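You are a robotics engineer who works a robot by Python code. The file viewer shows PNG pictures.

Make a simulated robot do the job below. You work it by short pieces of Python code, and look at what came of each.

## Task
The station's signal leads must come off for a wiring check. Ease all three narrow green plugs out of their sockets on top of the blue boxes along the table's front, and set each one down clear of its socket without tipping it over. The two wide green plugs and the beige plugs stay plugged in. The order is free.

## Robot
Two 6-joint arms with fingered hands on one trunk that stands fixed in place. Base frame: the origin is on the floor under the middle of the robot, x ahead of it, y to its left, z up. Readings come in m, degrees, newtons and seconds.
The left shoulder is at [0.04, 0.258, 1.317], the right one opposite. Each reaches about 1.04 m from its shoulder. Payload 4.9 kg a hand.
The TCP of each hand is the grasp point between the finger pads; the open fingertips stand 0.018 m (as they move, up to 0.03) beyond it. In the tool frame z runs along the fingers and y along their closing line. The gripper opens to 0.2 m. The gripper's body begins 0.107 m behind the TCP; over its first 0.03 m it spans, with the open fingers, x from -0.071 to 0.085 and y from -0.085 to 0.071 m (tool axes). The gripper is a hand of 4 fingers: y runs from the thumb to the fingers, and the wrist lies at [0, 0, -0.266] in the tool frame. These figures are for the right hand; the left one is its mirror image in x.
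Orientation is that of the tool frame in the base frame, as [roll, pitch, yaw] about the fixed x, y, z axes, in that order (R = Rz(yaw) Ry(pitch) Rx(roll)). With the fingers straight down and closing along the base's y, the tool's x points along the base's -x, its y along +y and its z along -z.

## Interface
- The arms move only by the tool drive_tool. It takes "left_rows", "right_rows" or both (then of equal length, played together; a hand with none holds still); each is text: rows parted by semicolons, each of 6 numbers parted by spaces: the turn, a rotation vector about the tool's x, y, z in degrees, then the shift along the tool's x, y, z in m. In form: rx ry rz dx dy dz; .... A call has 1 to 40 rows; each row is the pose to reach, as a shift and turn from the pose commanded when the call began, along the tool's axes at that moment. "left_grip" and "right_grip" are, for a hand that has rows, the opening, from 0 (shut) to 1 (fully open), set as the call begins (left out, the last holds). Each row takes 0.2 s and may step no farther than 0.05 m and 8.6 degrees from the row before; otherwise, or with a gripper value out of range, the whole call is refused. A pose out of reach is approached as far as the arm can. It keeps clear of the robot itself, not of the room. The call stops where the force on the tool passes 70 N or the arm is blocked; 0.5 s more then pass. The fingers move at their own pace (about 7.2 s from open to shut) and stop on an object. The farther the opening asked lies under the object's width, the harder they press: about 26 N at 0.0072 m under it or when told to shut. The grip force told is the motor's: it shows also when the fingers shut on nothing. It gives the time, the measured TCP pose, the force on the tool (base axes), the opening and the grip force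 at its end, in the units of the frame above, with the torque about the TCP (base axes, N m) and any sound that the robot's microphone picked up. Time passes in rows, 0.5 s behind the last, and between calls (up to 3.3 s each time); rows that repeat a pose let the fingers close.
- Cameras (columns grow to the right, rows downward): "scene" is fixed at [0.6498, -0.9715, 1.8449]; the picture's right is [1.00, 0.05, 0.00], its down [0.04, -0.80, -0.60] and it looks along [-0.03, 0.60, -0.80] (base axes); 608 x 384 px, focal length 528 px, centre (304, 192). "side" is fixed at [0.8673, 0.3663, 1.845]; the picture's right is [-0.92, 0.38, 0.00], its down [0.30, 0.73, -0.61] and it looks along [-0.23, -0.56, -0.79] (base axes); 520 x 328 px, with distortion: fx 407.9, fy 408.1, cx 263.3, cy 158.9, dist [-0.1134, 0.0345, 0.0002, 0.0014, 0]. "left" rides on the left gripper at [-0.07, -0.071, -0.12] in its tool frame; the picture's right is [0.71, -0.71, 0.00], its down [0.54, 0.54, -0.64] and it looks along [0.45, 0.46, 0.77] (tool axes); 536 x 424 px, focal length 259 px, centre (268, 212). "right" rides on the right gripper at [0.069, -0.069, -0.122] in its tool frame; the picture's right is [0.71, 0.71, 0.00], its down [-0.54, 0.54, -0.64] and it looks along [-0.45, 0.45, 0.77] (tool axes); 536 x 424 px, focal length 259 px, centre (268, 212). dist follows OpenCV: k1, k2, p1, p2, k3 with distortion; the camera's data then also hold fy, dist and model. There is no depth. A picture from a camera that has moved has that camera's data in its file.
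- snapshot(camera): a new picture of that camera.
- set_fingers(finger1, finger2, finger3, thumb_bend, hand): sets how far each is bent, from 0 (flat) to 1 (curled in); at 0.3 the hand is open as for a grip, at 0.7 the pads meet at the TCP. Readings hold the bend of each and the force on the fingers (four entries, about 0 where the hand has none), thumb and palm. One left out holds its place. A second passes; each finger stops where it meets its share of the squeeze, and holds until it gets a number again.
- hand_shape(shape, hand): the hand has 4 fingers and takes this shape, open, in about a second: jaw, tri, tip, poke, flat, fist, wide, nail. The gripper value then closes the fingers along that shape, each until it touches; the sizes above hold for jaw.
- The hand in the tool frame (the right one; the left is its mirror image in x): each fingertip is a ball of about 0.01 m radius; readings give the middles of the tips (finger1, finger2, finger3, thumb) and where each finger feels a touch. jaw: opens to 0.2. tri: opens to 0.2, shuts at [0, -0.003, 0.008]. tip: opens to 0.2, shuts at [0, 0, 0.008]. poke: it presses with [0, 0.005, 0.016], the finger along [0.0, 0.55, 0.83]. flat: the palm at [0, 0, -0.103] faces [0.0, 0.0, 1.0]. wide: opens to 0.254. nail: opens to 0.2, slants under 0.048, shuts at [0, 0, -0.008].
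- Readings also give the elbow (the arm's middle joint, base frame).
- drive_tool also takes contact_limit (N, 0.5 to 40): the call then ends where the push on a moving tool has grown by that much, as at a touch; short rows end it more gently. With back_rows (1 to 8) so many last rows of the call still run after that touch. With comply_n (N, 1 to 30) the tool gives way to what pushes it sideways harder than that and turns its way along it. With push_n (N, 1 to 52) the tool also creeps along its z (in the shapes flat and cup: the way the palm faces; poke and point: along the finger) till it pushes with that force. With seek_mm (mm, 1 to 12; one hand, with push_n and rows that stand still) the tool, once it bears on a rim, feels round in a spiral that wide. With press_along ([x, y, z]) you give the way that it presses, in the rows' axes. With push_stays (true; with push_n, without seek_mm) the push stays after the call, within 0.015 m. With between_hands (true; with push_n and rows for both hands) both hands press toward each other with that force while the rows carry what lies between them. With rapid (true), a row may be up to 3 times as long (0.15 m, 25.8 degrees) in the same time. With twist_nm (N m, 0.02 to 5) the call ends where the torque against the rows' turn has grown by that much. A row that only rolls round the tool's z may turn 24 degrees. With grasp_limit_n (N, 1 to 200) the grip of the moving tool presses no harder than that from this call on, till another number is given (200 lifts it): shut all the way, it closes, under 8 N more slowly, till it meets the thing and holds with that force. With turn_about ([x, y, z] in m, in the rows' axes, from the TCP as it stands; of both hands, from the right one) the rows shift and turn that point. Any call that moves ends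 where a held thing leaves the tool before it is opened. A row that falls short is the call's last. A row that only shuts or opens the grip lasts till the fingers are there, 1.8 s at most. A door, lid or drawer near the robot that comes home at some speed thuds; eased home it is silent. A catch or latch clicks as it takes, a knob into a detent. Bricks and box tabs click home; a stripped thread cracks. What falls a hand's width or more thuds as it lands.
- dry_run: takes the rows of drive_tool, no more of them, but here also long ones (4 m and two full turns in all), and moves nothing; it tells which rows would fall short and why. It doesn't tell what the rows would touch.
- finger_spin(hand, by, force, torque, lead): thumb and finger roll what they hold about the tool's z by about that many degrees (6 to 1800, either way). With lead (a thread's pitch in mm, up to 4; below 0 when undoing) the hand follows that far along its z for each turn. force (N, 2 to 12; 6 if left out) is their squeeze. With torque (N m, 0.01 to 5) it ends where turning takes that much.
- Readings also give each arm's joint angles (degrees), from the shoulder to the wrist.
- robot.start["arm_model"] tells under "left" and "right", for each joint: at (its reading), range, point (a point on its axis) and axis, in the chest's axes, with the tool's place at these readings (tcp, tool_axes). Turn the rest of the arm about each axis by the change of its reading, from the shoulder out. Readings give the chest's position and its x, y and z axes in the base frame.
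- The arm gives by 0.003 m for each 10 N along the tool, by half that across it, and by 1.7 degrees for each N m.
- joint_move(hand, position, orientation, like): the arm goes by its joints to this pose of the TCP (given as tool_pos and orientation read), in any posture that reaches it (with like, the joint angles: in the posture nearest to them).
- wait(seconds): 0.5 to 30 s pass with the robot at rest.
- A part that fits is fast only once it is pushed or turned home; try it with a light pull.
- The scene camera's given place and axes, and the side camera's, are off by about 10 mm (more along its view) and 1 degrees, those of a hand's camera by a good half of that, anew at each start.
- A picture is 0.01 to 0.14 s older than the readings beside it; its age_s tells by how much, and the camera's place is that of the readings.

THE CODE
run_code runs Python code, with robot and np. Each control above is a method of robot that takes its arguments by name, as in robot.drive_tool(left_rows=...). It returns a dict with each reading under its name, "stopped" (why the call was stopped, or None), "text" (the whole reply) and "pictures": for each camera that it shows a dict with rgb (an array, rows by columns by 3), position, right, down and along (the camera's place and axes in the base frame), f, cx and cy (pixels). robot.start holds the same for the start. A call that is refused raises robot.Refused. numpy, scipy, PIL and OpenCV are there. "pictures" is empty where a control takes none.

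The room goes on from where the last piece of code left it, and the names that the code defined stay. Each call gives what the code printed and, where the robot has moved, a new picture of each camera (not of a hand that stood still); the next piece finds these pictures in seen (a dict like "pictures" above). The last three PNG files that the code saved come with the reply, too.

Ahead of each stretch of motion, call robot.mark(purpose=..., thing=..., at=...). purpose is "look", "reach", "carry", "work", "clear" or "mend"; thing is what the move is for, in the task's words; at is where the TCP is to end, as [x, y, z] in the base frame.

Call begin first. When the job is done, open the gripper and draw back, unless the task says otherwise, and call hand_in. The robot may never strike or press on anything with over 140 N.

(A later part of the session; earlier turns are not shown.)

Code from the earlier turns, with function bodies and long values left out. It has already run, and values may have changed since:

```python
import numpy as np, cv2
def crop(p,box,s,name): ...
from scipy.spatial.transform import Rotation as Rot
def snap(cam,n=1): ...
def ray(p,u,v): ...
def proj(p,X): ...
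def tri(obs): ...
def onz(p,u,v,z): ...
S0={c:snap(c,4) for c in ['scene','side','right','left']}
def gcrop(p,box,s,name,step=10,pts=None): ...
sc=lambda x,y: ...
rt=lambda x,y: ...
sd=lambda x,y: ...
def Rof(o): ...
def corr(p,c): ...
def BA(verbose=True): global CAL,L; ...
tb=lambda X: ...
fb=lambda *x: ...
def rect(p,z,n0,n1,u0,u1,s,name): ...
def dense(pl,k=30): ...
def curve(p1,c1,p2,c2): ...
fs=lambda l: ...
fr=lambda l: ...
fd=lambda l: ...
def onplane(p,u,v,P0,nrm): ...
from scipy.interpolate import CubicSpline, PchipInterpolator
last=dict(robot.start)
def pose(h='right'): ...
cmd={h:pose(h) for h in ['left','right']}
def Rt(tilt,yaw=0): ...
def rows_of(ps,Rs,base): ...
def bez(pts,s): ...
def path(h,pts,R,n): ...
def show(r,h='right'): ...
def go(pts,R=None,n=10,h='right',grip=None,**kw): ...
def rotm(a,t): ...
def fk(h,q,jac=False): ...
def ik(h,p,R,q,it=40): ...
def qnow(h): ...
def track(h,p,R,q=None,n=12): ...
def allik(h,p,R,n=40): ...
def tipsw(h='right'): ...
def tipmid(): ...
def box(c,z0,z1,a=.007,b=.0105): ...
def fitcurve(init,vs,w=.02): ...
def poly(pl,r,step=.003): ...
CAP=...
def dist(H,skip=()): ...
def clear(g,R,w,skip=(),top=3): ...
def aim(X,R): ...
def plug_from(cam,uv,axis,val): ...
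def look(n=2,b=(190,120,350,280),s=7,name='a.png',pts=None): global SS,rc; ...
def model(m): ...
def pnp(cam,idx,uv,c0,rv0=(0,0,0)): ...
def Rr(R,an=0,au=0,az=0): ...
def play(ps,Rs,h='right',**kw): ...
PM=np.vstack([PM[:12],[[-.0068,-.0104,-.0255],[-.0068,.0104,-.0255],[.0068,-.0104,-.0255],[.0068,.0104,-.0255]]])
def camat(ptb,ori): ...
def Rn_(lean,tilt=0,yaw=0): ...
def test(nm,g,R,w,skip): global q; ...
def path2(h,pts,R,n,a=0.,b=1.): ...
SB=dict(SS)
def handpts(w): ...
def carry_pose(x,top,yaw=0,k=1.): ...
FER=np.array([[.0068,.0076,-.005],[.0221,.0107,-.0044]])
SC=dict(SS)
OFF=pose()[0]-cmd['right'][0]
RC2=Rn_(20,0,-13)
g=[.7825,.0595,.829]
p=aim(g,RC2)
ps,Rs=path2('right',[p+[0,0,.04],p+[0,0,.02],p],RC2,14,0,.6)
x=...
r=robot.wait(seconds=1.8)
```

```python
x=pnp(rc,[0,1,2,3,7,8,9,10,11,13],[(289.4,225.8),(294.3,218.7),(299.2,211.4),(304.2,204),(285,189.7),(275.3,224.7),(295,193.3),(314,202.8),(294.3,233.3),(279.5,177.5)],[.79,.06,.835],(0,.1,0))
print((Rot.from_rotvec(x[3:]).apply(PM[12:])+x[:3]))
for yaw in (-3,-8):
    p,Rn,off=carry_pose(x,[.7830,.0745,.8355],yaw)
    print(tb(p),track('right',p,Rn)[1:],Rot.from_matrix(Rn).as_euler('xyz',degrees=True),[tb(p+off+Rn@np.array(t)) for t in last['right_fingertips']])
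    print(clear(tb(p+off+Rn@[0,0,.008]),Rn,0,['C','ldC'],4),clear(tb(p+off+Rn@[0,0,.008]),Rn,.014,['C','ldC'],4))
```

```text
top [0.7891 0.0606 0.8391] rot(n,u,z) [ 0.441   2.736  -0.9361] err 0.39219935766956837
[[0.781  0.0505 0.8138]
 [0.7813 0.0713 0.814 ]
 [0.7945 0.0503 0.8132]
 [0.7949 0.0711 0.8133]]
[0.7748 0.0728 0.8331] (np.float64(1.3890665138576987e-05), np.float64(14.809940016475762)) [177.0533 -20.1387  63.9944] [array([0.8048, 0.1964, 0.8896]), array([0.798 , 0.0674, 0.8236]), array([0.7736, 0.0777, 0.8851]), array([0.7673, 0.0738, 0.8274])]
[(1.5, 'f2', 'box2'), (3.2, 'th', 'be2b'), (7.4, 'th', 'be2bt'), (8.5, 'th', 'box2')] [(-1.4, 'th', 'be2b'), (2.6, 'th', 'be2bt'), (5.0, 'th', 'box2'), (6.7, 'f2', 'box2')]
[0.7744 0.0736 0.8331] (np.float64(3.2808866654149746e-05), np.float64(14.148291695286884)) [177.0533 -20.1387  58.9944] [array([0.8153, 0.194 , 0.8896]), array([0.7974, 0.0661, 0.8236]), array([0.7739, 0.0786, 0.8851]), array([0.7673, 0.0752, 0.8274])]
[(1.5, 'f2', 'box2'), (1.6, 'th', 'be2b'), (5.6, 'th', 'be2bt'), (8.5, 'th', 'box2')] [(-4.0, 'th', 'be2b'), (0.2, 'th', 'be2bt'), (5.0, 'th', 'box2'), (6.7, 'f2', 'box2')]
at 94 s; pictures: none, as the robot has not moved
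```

```python
p,Rn,off=carry_pose(x,[.7835,.0718,.837],-10)
print(tb(p),[tb(p+off+Rn@np.array(t)) for t in last['right_fingertips']],clear(tb(p+off+Rn@[0,0,.008]),Rn,0,['C','ldC'],4))
robot.mark(purpose='mend',thing='leftmost narrow green plug',at=[float(v) for v in p-[0,0,.002]])
r=go([p+[0,0,.002],p],Rn,8,contact_limit=3)
print([tb(t) for t in tipsw()])
look(3,b=(220,130,370,280))
```

```text
[0.7748 0.0712 0.8346] [array([0.82  , 0.1901, 0.8911]), array([0.7976, 0.0629, 0.8251]), array([0.7745, 0.0762, 0.8866]), array([0.7678, 0.073 , 0.8289])] [(3.0, 'f2', 'box2'), (3.5, 'th', 'be2b'), (7.3, 'th', 'be2bt'), (10.0, 'th', 'box2')]
t 96.2 stopped None tb [0.7735 0.0699 0.8343] ori [177.1, -20.0, 56.8] F(tb) [-0.0621  0.2935 -0.9   ] Tq [-0.02, 0.0, -0.04] w 0.1265 gf 1.8
  bend [0.0, 0.64, 0.96, 0.73] ff [0.1, 1.9, 0.1, 0.0, 1.7, 0.0] tips [[0.1418, -0.0002, -0.0101], [0.0001, 0.0236, 0.0095], [0.0251, 0.0003, -0.0481], [-0.0003, -0.0062, 0.0035]]
  extra {'right_touch': [None, [-0.0016, 0.0165, 0.0093], None, [0.0009, 0.0023, 0.0052]], "right joints allow a turn about the tool's z of": [100.0, -240.0]}
[array([0.8199, 0.1912, 0.8923]), array([0.797 , 0.0639, 0.8265]), array([0.7741, 0.0774, 0.888 ]), array([0.7683, 0.073 , 0.8306])]
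at 96 s; pictures: scene, right, side, a.png
```

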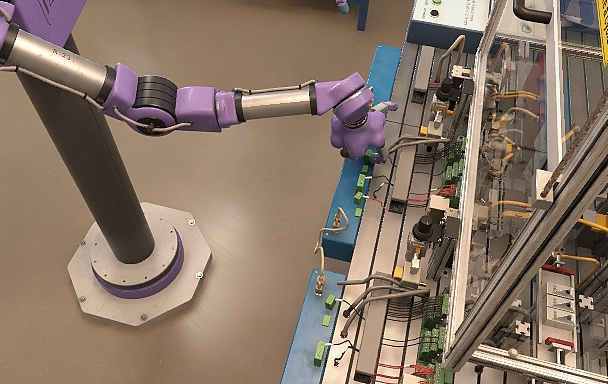

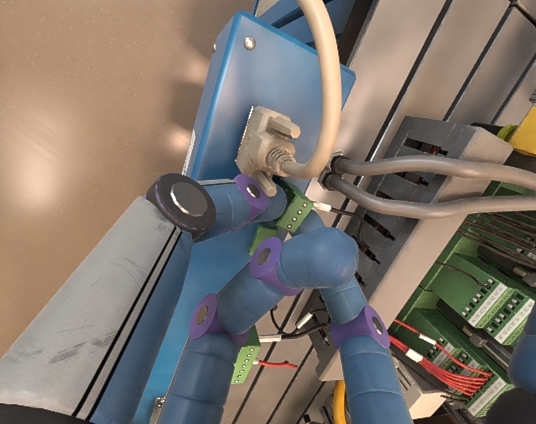

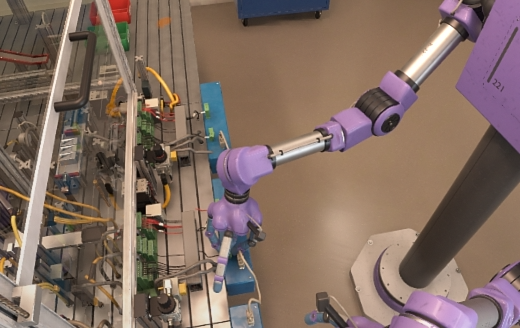

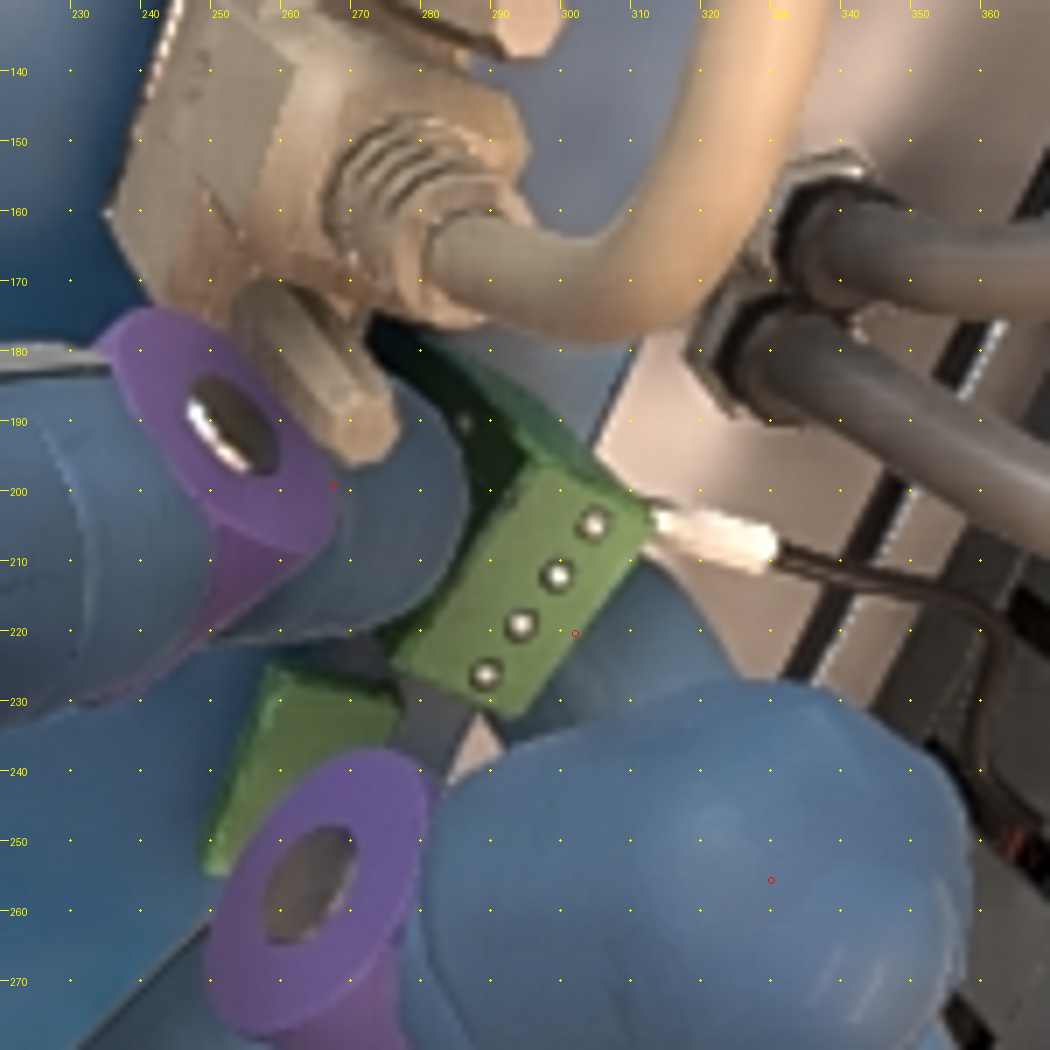

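```python
p=cmd['right'][0]+fb(.0005,0,-.006)
robot.mark(purpose='mend',thing='leftmost narrow green plug',at=[float(v) for v in p])
r=go([p+[0,0,.003],p],None,7,contact_limit=1.5)
print([tb(t) for t in tipsw()])
robot.mark(purpose='clear',thing='leftmost narrow green plug',at=[float(v) for v in p])
r=robot.set_fingers(finger2=.615,thumb_bend=.68,hand='right'); last.update(r); show(r)
print([tb(t) for t in tipsw()])
look(3,b=(220,130,370,280))
gcrop(SS['scene'],(345,135,400,185),20,'b.png',step=5)
```

```text
t 97.5 stopped stopped in row 3 (right hand): the force on the tool changed by as much as was asked; the commanded pose now lies on the row's line, as far along as the tool got tb [0.7738 0.07   0.8344] ori [177.1, -20.0, 56.9] F(tb) [ 0.8977 -1.3432  1.7   ] Tq [0.03, 0.03, -0.01] w 0.1266 gf 2.1
  bend [0.0, 0.64, 0.96, 0.69] ff [0.1, 1.2, 0.0, 0.0, 3.0, 0.0] tips [[0.1418, -0.0002, -0.0101], [0.0001, 0.0228, 0.0098], [0.0251, 0.0003, -0.0481], [0.0006, -0.0079, 0.0044]]
  extra {'right_touch': [None, [-0.0009, 0.0158, 0.0088], None, [0.0062, -0.0314, -0.0065]], "right joints allow a turn about the tool's z of": [100.0, -240.0], 'stopped in row 3 (right hand)': "the force on the tool changed by as much as was asked; the commanded pose now lies on the row's line, as far along as the tool got"}
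[array([0.8199, 0.1913, 0.8924]), array([0.7966, 0.0644, 0.8263]), array([0.7744, 0.0774, 0.8881]), array([0.7674, 0.0748, 0.8301])]
t 98.8 stopped None tb [0.7737 0.07   0.8344] ori [177.2, -20.0, 56.8] F(tb) [ 0.6778 -2.7186  0.6   ] Tq [0.03, 0.01, 0.02] w 0.1266 gf 1.3
  bend [0.0, 0.63, 0.96, 0.69] ff [0.0, 0.0, 0.1, 0.0, 2.6, 0.0] tips [[0.1418, -0.0002, -0.0101], [0.0001, 0.0267, 0.0096], [0.0251, 0.0003, -0.0481], [0.0006, -0.0079, 0.0044]]
  extra {'left_mean force': [0.11, 0.06, 0.11], 'right_mean force': [0.52, -2.37, 0.9], 'right_touch': [None, None, None, [0.0057, -0.0307, -0.0056]]}
[array([0.8201, 0.1912, 0.8924]), array([0.8   , 0.0629, 0.8266]), array([0.7744, 0.0774, 0.8881]), array([0.7673, 0.0748, 0.8301])]
at 99 s; pictures: scene, side, a.png, b.png
```

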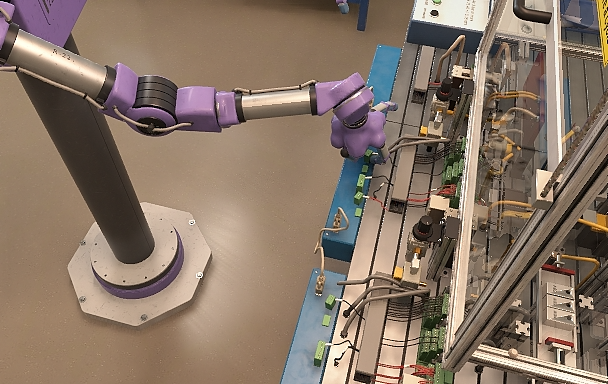

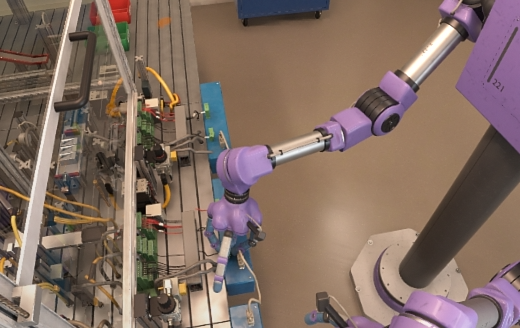

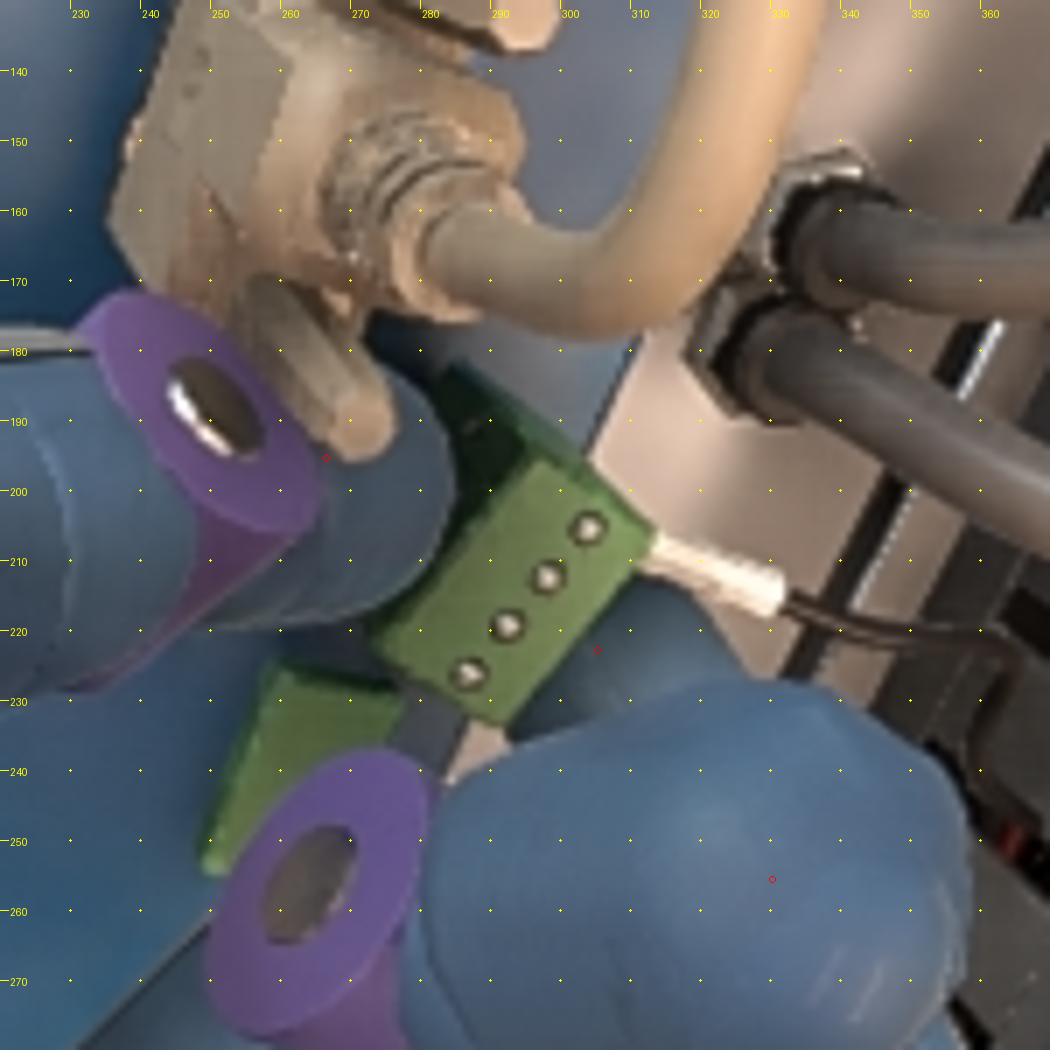

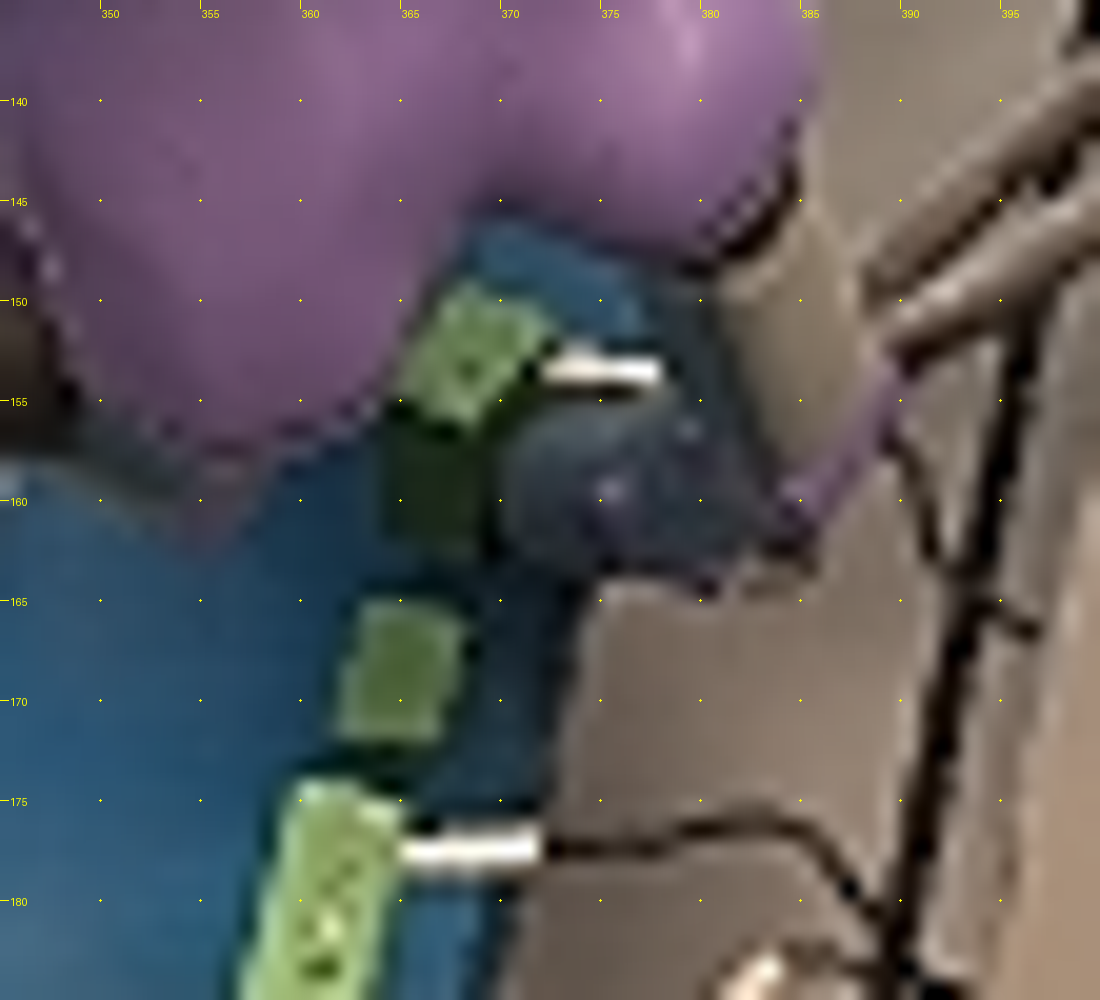

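```python
x=pnp(rc,[0,1,2,3,7,8,9,10,11,13],[(287,226.2),(292.6,219.2),(298.4,212.4),(304.2,205.4),(287.4,190.6),(272.5,222.3),(295.5,193.3),(314.3,205.8),(291.5,234.7),(284.3,181)],[.783,.07,.835],(0,-.1,-.2))
Rp=Rot.from_rotvec(x[3:]);print(Rp.apply(PM[12:])+x[:3]);print('ferrule',Rp.apply(FER)+x[:3])
print('tips in plug frame',[Rp.inv().apply(tb(t)-x[:3]) for t in tipsw()[[1,3]]])
print('plate',[tb(onz(rc,*uv,.8115)) for uv in [(259,225.7),(277.5,229.5),(248,254.7)]])
scc=corr(SS['scene'],CAL['scene'])
print('scene top',tb(onz(scc,368.5,152.8,.834)),'tri ferrule end',tb(tri([(rc,331.5,215.3),(scc,378,153.6)])[0]))
```

```text
top [0.7836 0.0703 0.8368] rot(n,u,z) [ -1.9513  -7.7515 -16.7339] err 0.46961177991215663
[[0.7775 0.0609 0.8108]
 [0.7835 0.0809 0.8105]
 [0.7904 0.0571 0.8126]
 [0.7964 0.077  0.8124]]
ferrule [[0.7929 0.0754 0.8327]
 [0.8083 0.074  0.8354]]
tips in plug frame [array([ 0.0163, -0.0023, -0.0126]), array([-0.0177, -0.0003, -0.0043])]
plate [array([0.7782, 0.0474, 0.8115]), array([0.7921, 0.0474, 0.8115]), array([0.7787, 0.0241, 0.8115])]
scene top [0.7847 0.0713 0.834 ] tri ferrule end [0.8084 0.0747 0.835 ]
at 99 s; pictures: none, as the robot has not moved
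```

```python
p0,R0=cmd['right']
D=PchipInterpolator([0,2,7,10,14,18,19],np.array([[0,0,0],[-.0003,-.0004,0],[-.0035,-.005,.002],[-.0045,-.007,.012],[-.005,-.009,.048],[-.009,-.016,.082],[-.009,-.016,.082]]))(np.arange(1,19))
ps=[p0+fb(d) for d in D]; w=np.clip((np.arange(1,19)-10)/8,0,1); Rs=[Rr(R0,0,-8*a*a*(3-2*a),0) for a in w]
print(track('right',ps[-1],Rs[-1]),[clear(tb(a+b@[0,0,.008]),b,.02,['ldC','C'],1) for a,b in list(zip(ps,Rs))[6::3]])
robot.mark(purpose='clear',thing='leftmost narrow green plug',at=[float(v) for v in ps[-1]])
r=play(ps,Rs)
look(6,b=(190,100,350,260),s=6)
gcrop(SS['scene'],(335,125,405,225),12,'b.png',step=5)
gcrop(SS['side'],(185,180,265,290),10,'c.png')
```

```text
(array([  36.3274,  -10.3511,   75.1084,   38.4184, -108.9771,   72.584 ]), np.float64(9.959701251374341e-05), np.float64(12.648924386286792)) [[(0.7, 'th', 'be2b')], [(2.9, 'th', 'be2b')], [(8.5, 'th', 'be2bt')], [(27.7, 'th', 'be2bt')]]
t 102.8 stopped None tb [0.764  0.0534 0.9173] ori [168.9, -23.1, 59.7] F(tb) [ 0.4535 -0.2106  0.1   ] Tq [0.0, -0.02, -0.01] w 0.1266 gf 0.0
  bend [0.0, 0.6, 0.96, 0.68] ff [0.0, 0.0, 0.0, 0.0, 0.0, 0.0] tips [[0.1408, -0.0004, -0.0102], [0.0, 0.0338, 0.0099], [0.0251, 0.0003, -0.0481], [-0.0004, -0.0089, 0.0041]]
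  extra {"right joints allow a turn about the tool's z of": [100.0, -240.0]}
at 103 s; pictures: scene, right, side, a.png, b.png, c.png
```

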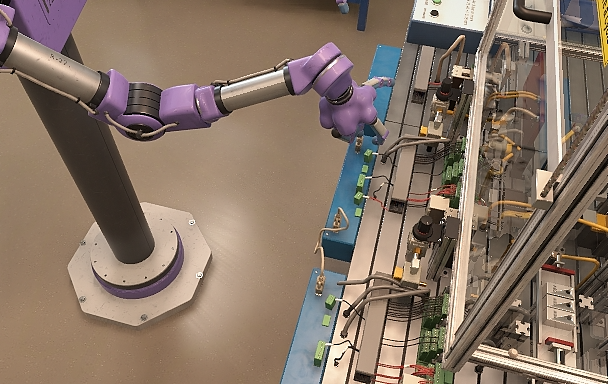

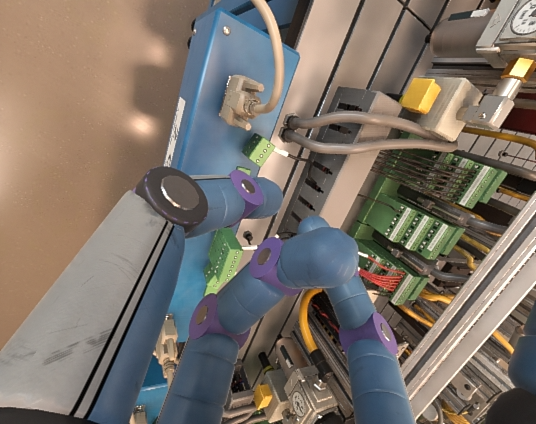

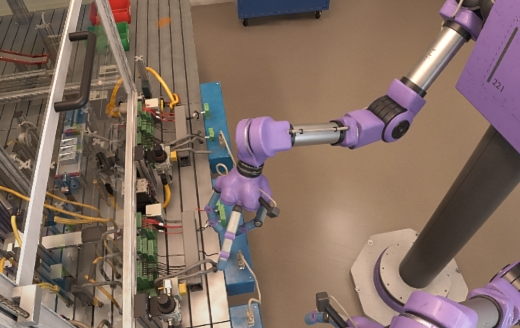

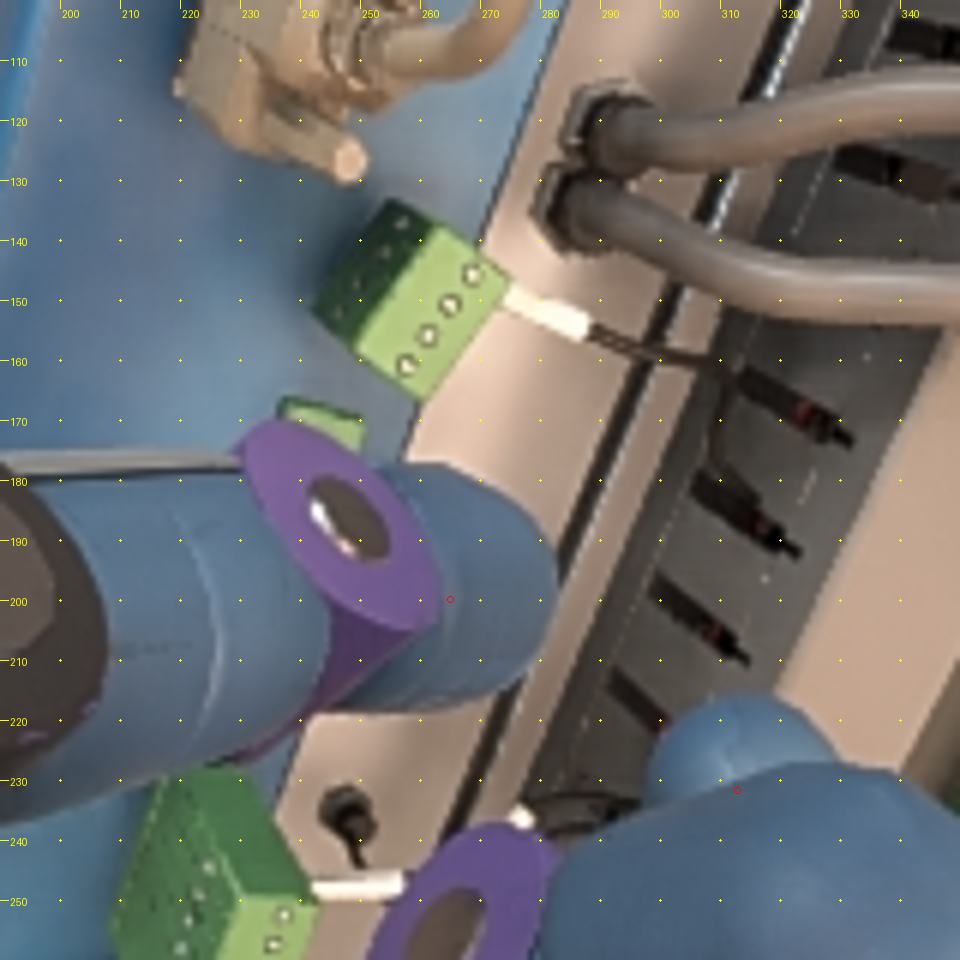

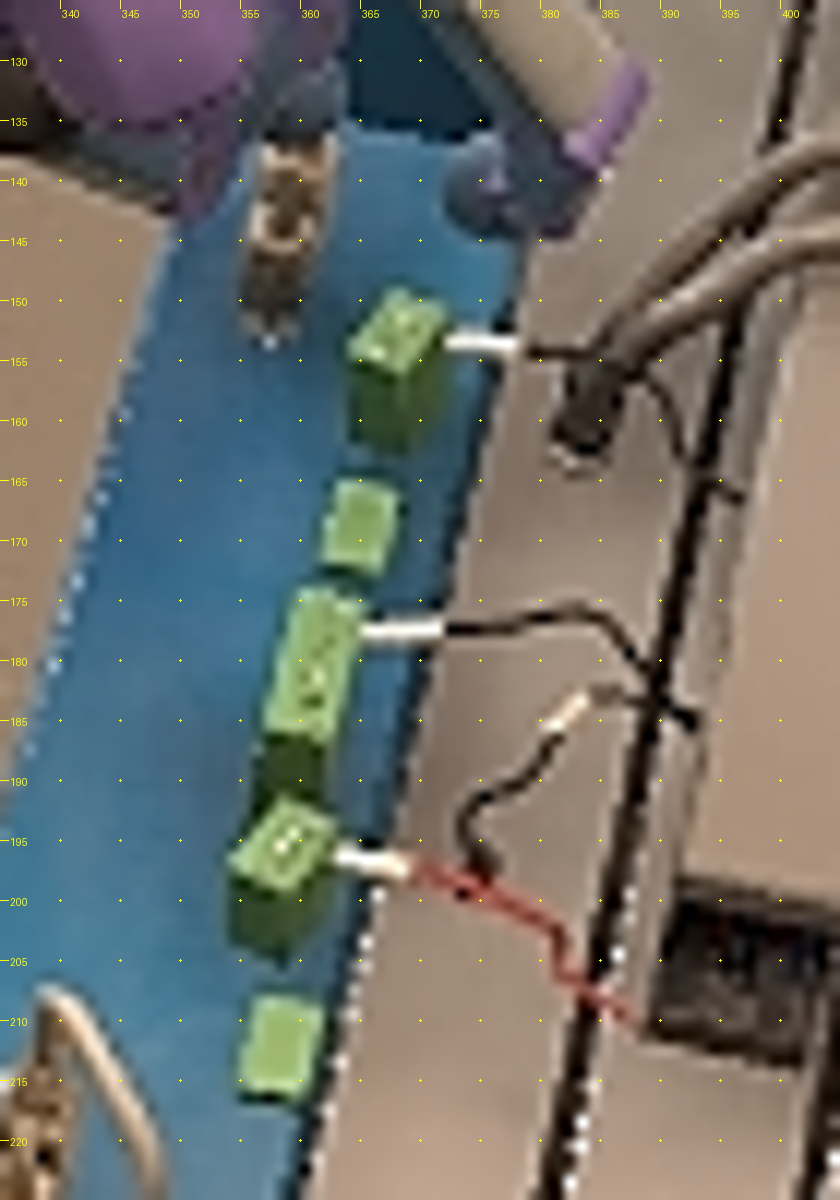

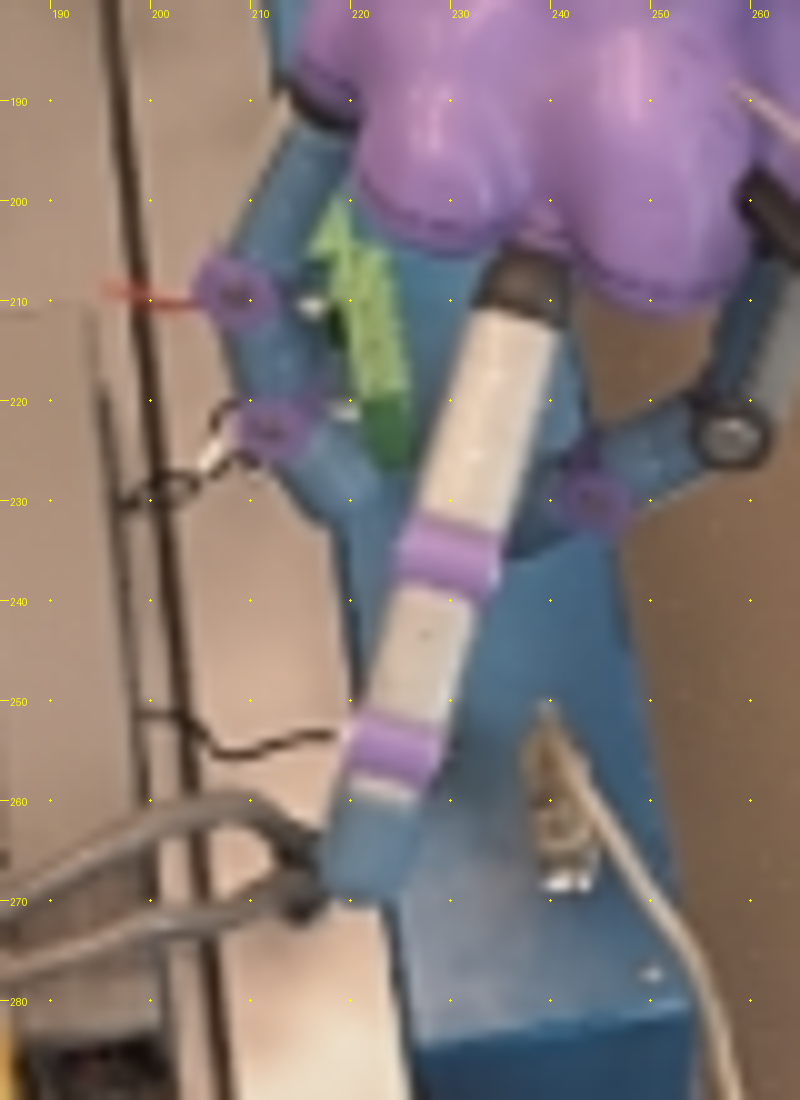

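```python
print('C final'); xC=pnp(rc,[0,1,2,3,7,8,9,10,11,12,13],[(257.7,161),(261.4,155.9),(265,150.7),(268.7,145.6),(257,137),(249,157.5),(263.5,136.5),(275.5,146.5),(260.5,167.5),(241.5,151.7),(254.5,132.5)],[.783,.07,.835],(0,-.1,-.3))
p0,R0=cmd['right']; pE=np.array([.59,-.22,1.01]); RE=Rn_(8,22,-10)
ps,Rs=path('right',[p0+fb(-.04,0,.09),pE],RE,16)
d=robot.dry_run(right_rows=rows_of(ps,Rs,cmd['right']))['text'];print(d,track('right',pE,RE))
if d.startswith('every'):
    robot.mark(purpose='clear',thing='narrow green plugs',at=[float(v) for v in pE])
    r=play(ps,Rs,right_grip=1.0,grasp_limit_n=200)
    SF={c:snap(c,8) for c in ['scene','side']}
    gcrop(SF['scene'],(290,120,410,380),5,'a.png',step=20)
    gcrop(SF['side'],(180,90,280,290),6,'b.png',step=20)
    df=dict(SF['scene']);df['rgb']=np.clip(np.abs(SF['scene']['rgb'].astype(float)-S0['scene']['rgb'])*3,0,255).astype(np.uint8)
    gcrop(df,(270,20,560,384),3,'c.png',step=50)
```

```text
C final
top [0.7852 0.0702 0.8343] rot(n,u,z) [ -1.6724  -7.3375 -18.2897] err 0.7440172966690284
right hand would fall short: row 7, 8, 9, 10, 11, 12, 13, 14, 15, 16 (row 7: the arm would meet the robot's body; short by 0.011 m and 1.0 degrees; no clear posture reaches the last pose from here; it does with the tool turned by [13.0, 6.0, 5.0] degrees about the base axes)
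right fingertips at the last pose, as now bent (base frame): [[0.632, -0.088, 1.037], [0.623, -0.232, 1.012], [0.579, -0.197, 1.056], [0.584, -0.217, 1.002]] (array([  19.5692,  -11.1132,  118.5153,   50.3121, -151.501 ,   77.3372]), np.float64(1.565436727059401e-06), np.float64(11.751919284356363))
at 103 s; pictures: scene, side
```

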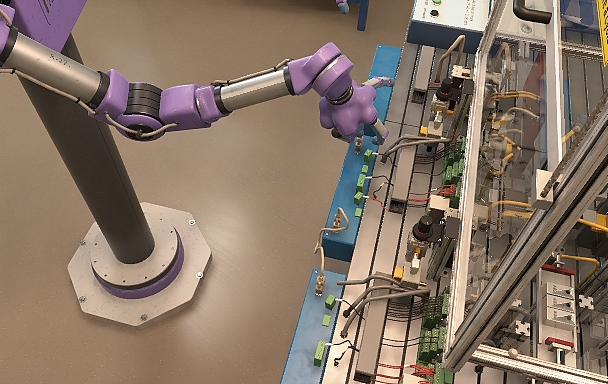

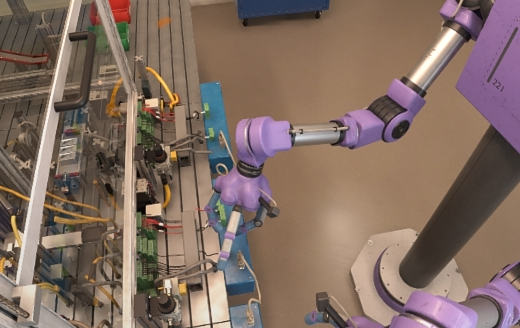

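```python
for pE,RE in (([.62,-.20,1.02],Rn_(24,22,-14)),([.63,-.24,1.03],Rn_(26,22,-14)),([.66,-.22,1.04],Rn_(28,20,-14))):
    pE=np.array(pE); ps,Rs=path('right',[p0+fb(-.025,-.02,.09),pE],RE,16)
    d=robot.dry_run(right_rows=rows_of(ps,Rs,cmd['right']))['text'];print(d,track('right',pE,RE))
    if d.startswith('every'): break
F3=[[-.058,0,-.112],[-.093,0,-.06],[-.106,0,-.022],[-.11,0,.008]]
print([clear(tb(a+b@[0,0,.008]),b,.12,[],1) for a,b in list(zip(ps,Rs))[::2]])
if d.startswith('every'):
    robot.mark(purpose='clear',thing='narrow green plugs',at=[float(v) for v in pE])
    r=play(ps,Rs,right_grip=1.0,grasp_limit_n=200)
    SF={c:snap(c,8) for c in ['scene','side']}
    gcrop(SF['scene'],(290,120,410,380),5,'a.png',step=20)
    gcrop(SF['side'],(180,90,280,290),6,'b.png',step=20)
    df=dict(SF['scene']);df['rgb']=np.clip(np.abs(SF['scene']['rgb'].astype(float)-S0['scene']['rgb'])*3,0,255).astype(np.uint8)
    gcrop(df,(270,20,560,384),3,'c.png',step=50)
```

```text
every row is in reach
right fingertips at the last pose, as now bent (base frame): [[0.652, -0.078, 1.081], [0.653, -0.212, 1.023], [0.603, -0.189, 1.069], [0.614, -0.196, 1.012]] (array([  19.5759,   -0.2464,  117.4929,   63.8987, -136.0578,   79.3908]), np.float64(1.2508423268548794e-06), np.float64(12.935529872508031))
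[[(35.7, 'f3', 'W2')], [(45.3, 'f3', 'W2')], [(65.2, 'f3', 'W2')], [(84.2, 'f3', 'be2at')], [(87.4, 'f3', 'cabB')], [(96.3, 'f3', 'cabB')], [(110.8, 'f3', 'cabB')], [(122.4, 'f3', 'cabB')]]
t 106.4 stopped None tb [ 0.6473 -0.0676  1.0201] ori [156.2, -22.4, 73.3] F(tb) [ 0.3614 -0.7412  0.5   ] Tq [-0.02, 0.02, -0.01] w 0.1993 gf 0.0
  bend [0.0, 0.3, 0.0, 0.3] ff [0.0, 0.0, 0.0, 0.0, 0.1, 0.1] tips [[0.1466, 0.0001, -0.0132], [0.0002, 0.1094, 0.0084], [-0.1436, 0.0005, -0.0107], [-0.0005, -0.1096, 0.0076]]
  extra {"right joints allow a turn about the tool's z of": [90.0, -250.0]}
at 106 s; pictures: scene, right, side, a.png, b.png, c.png
```

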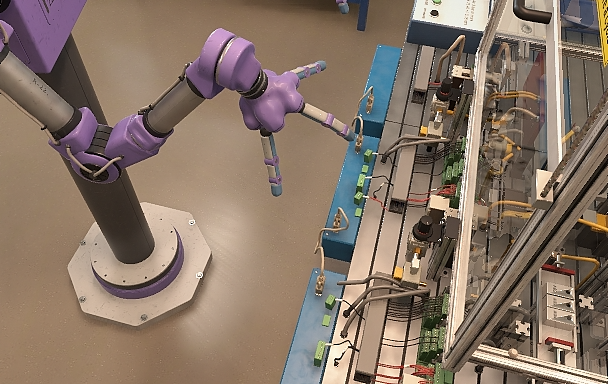

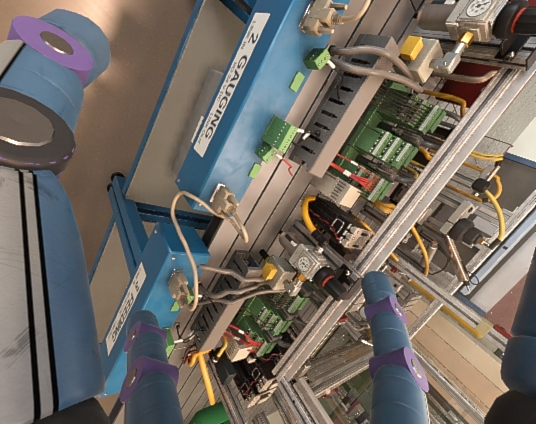

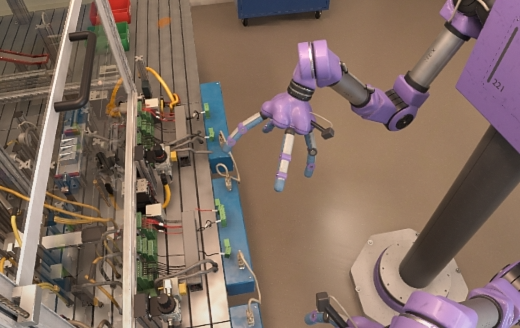

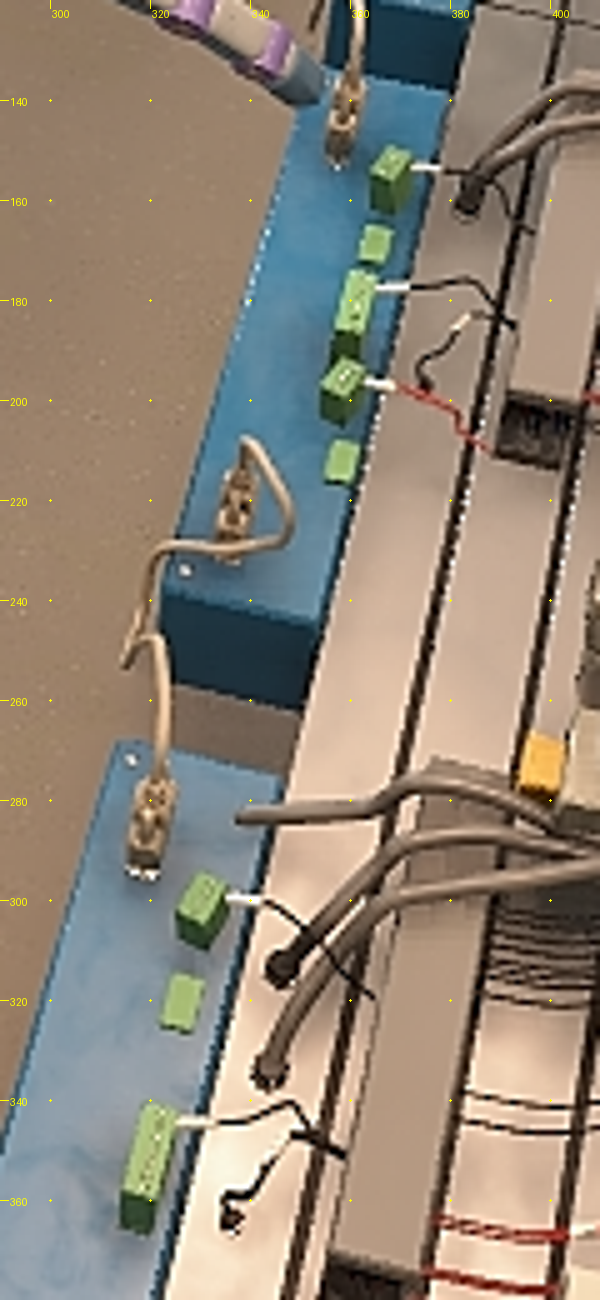

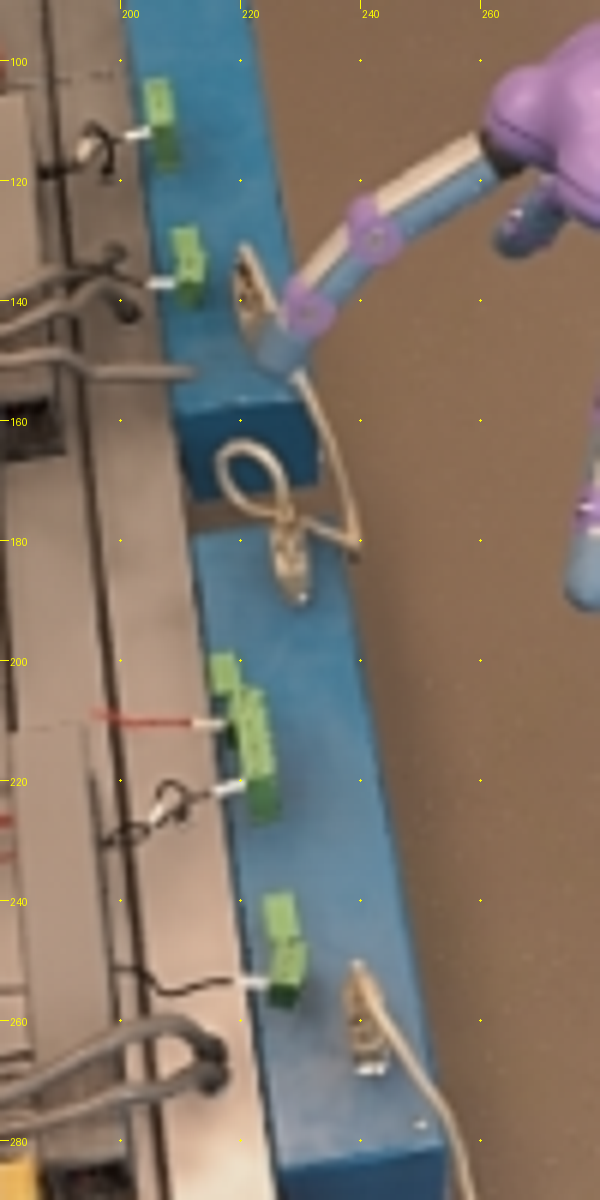

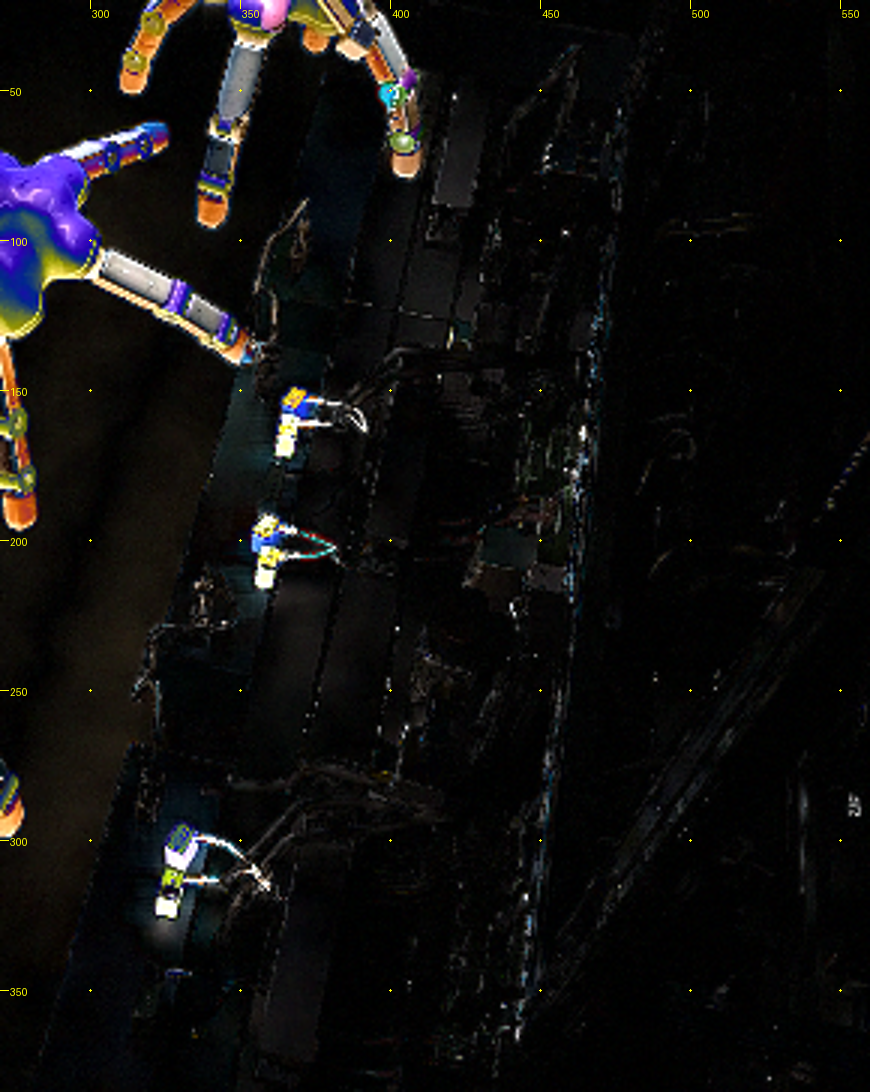

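```python
def topc(p,u,v,rr=6):
    im=p['rgb'].astype(float);ys,xs=np.mgrid[int(v)-rr:int(v)+rr+1,int(u)-rr:int(u)+rr+1];q=im[ys,xs]
    m=(q[...,1]>q[...,0]+8)&(q[...,1]>q[...,2]+25)&(q[...,1]>125);return xs[m].mean()+.5,ys[m].mean()+.5
sf=corr(SF['scene'],CAL['scene'])
for k,uv0,uv,old in (('A',(327.1,314.7),(330.7,299.5),SB['scene']),('B',(359.4,206),(358.6,195.3),SC['scene']),('C',(366.1,161.5),(368.3,152.8),SS['scene'])):
    a=topc(S0['scene'],*uv0);b=topc(SF['scene'],*uv);c=topc(old,*uv)
    print(k,'distance from socket',np.linalg.norm((onz(sf,*b,.8345)-onz(sf,*a,.8382))[:2]).round(4),'creep px',np.round(np.subtract(b,c),2))
print([tb(t) for t in tipsw()])
gcrop(snap('right',6),(230,35,350,190),8,'a.png',step=20)
```

```text
A distance from socket 0.0365 creep px [-0.08 -0.05]
B distance from socket 0.0332 creep px [ 1.07 -0.36]
C distance from socket 0.0331 creep px [0. 0.]
[array([0.653 , 0.0633, 1.0872]), array([ 0.7493, -0.0898,  1.0539]), array([ 0.6322, -0.2034,  0.9746]), array([ 0.552 , -0.0406,  0.9726])]
at 106 s; pictures: a.png
```

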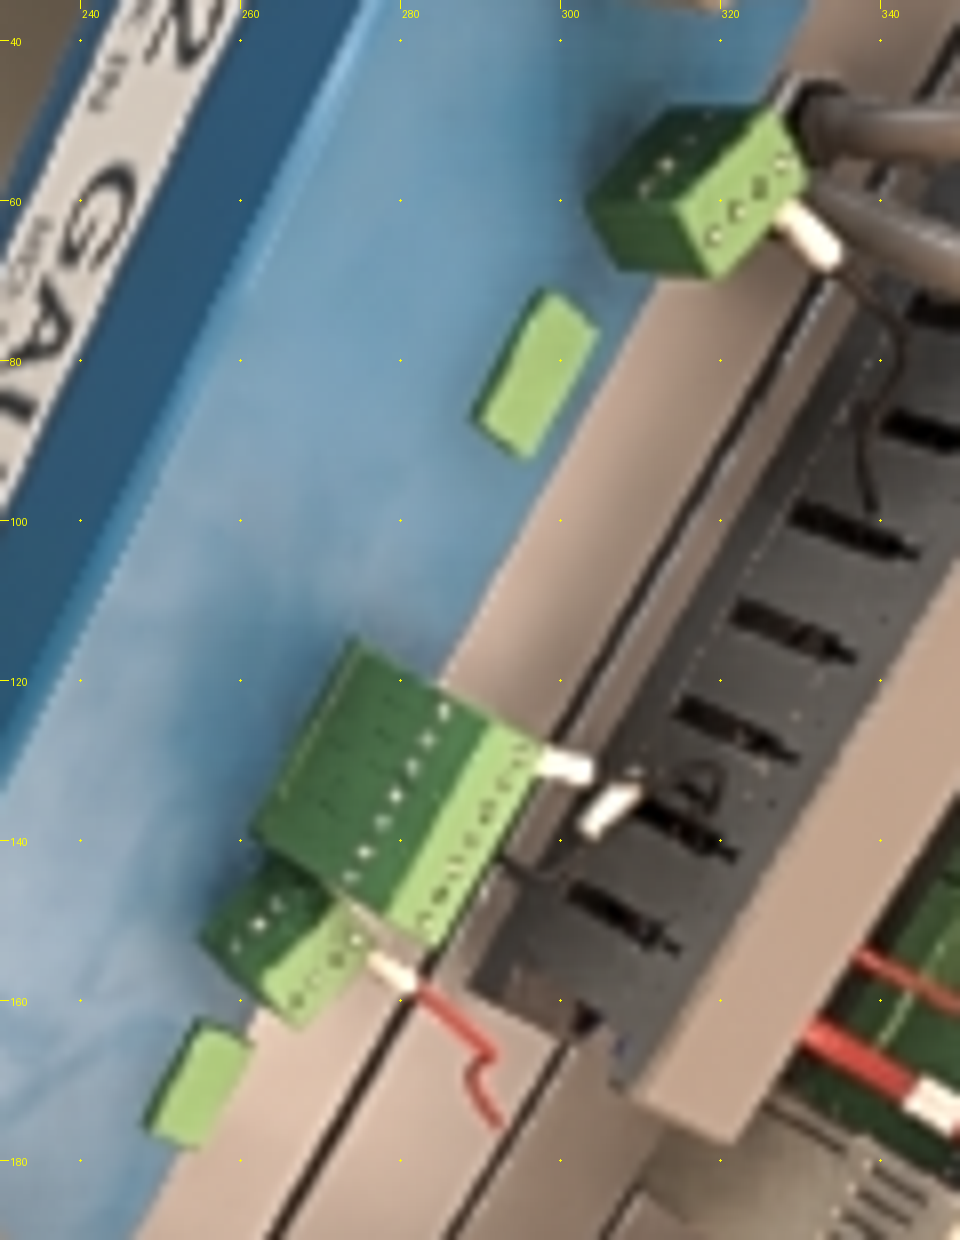

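Request:
hand_in()

```text
Handed in.
```

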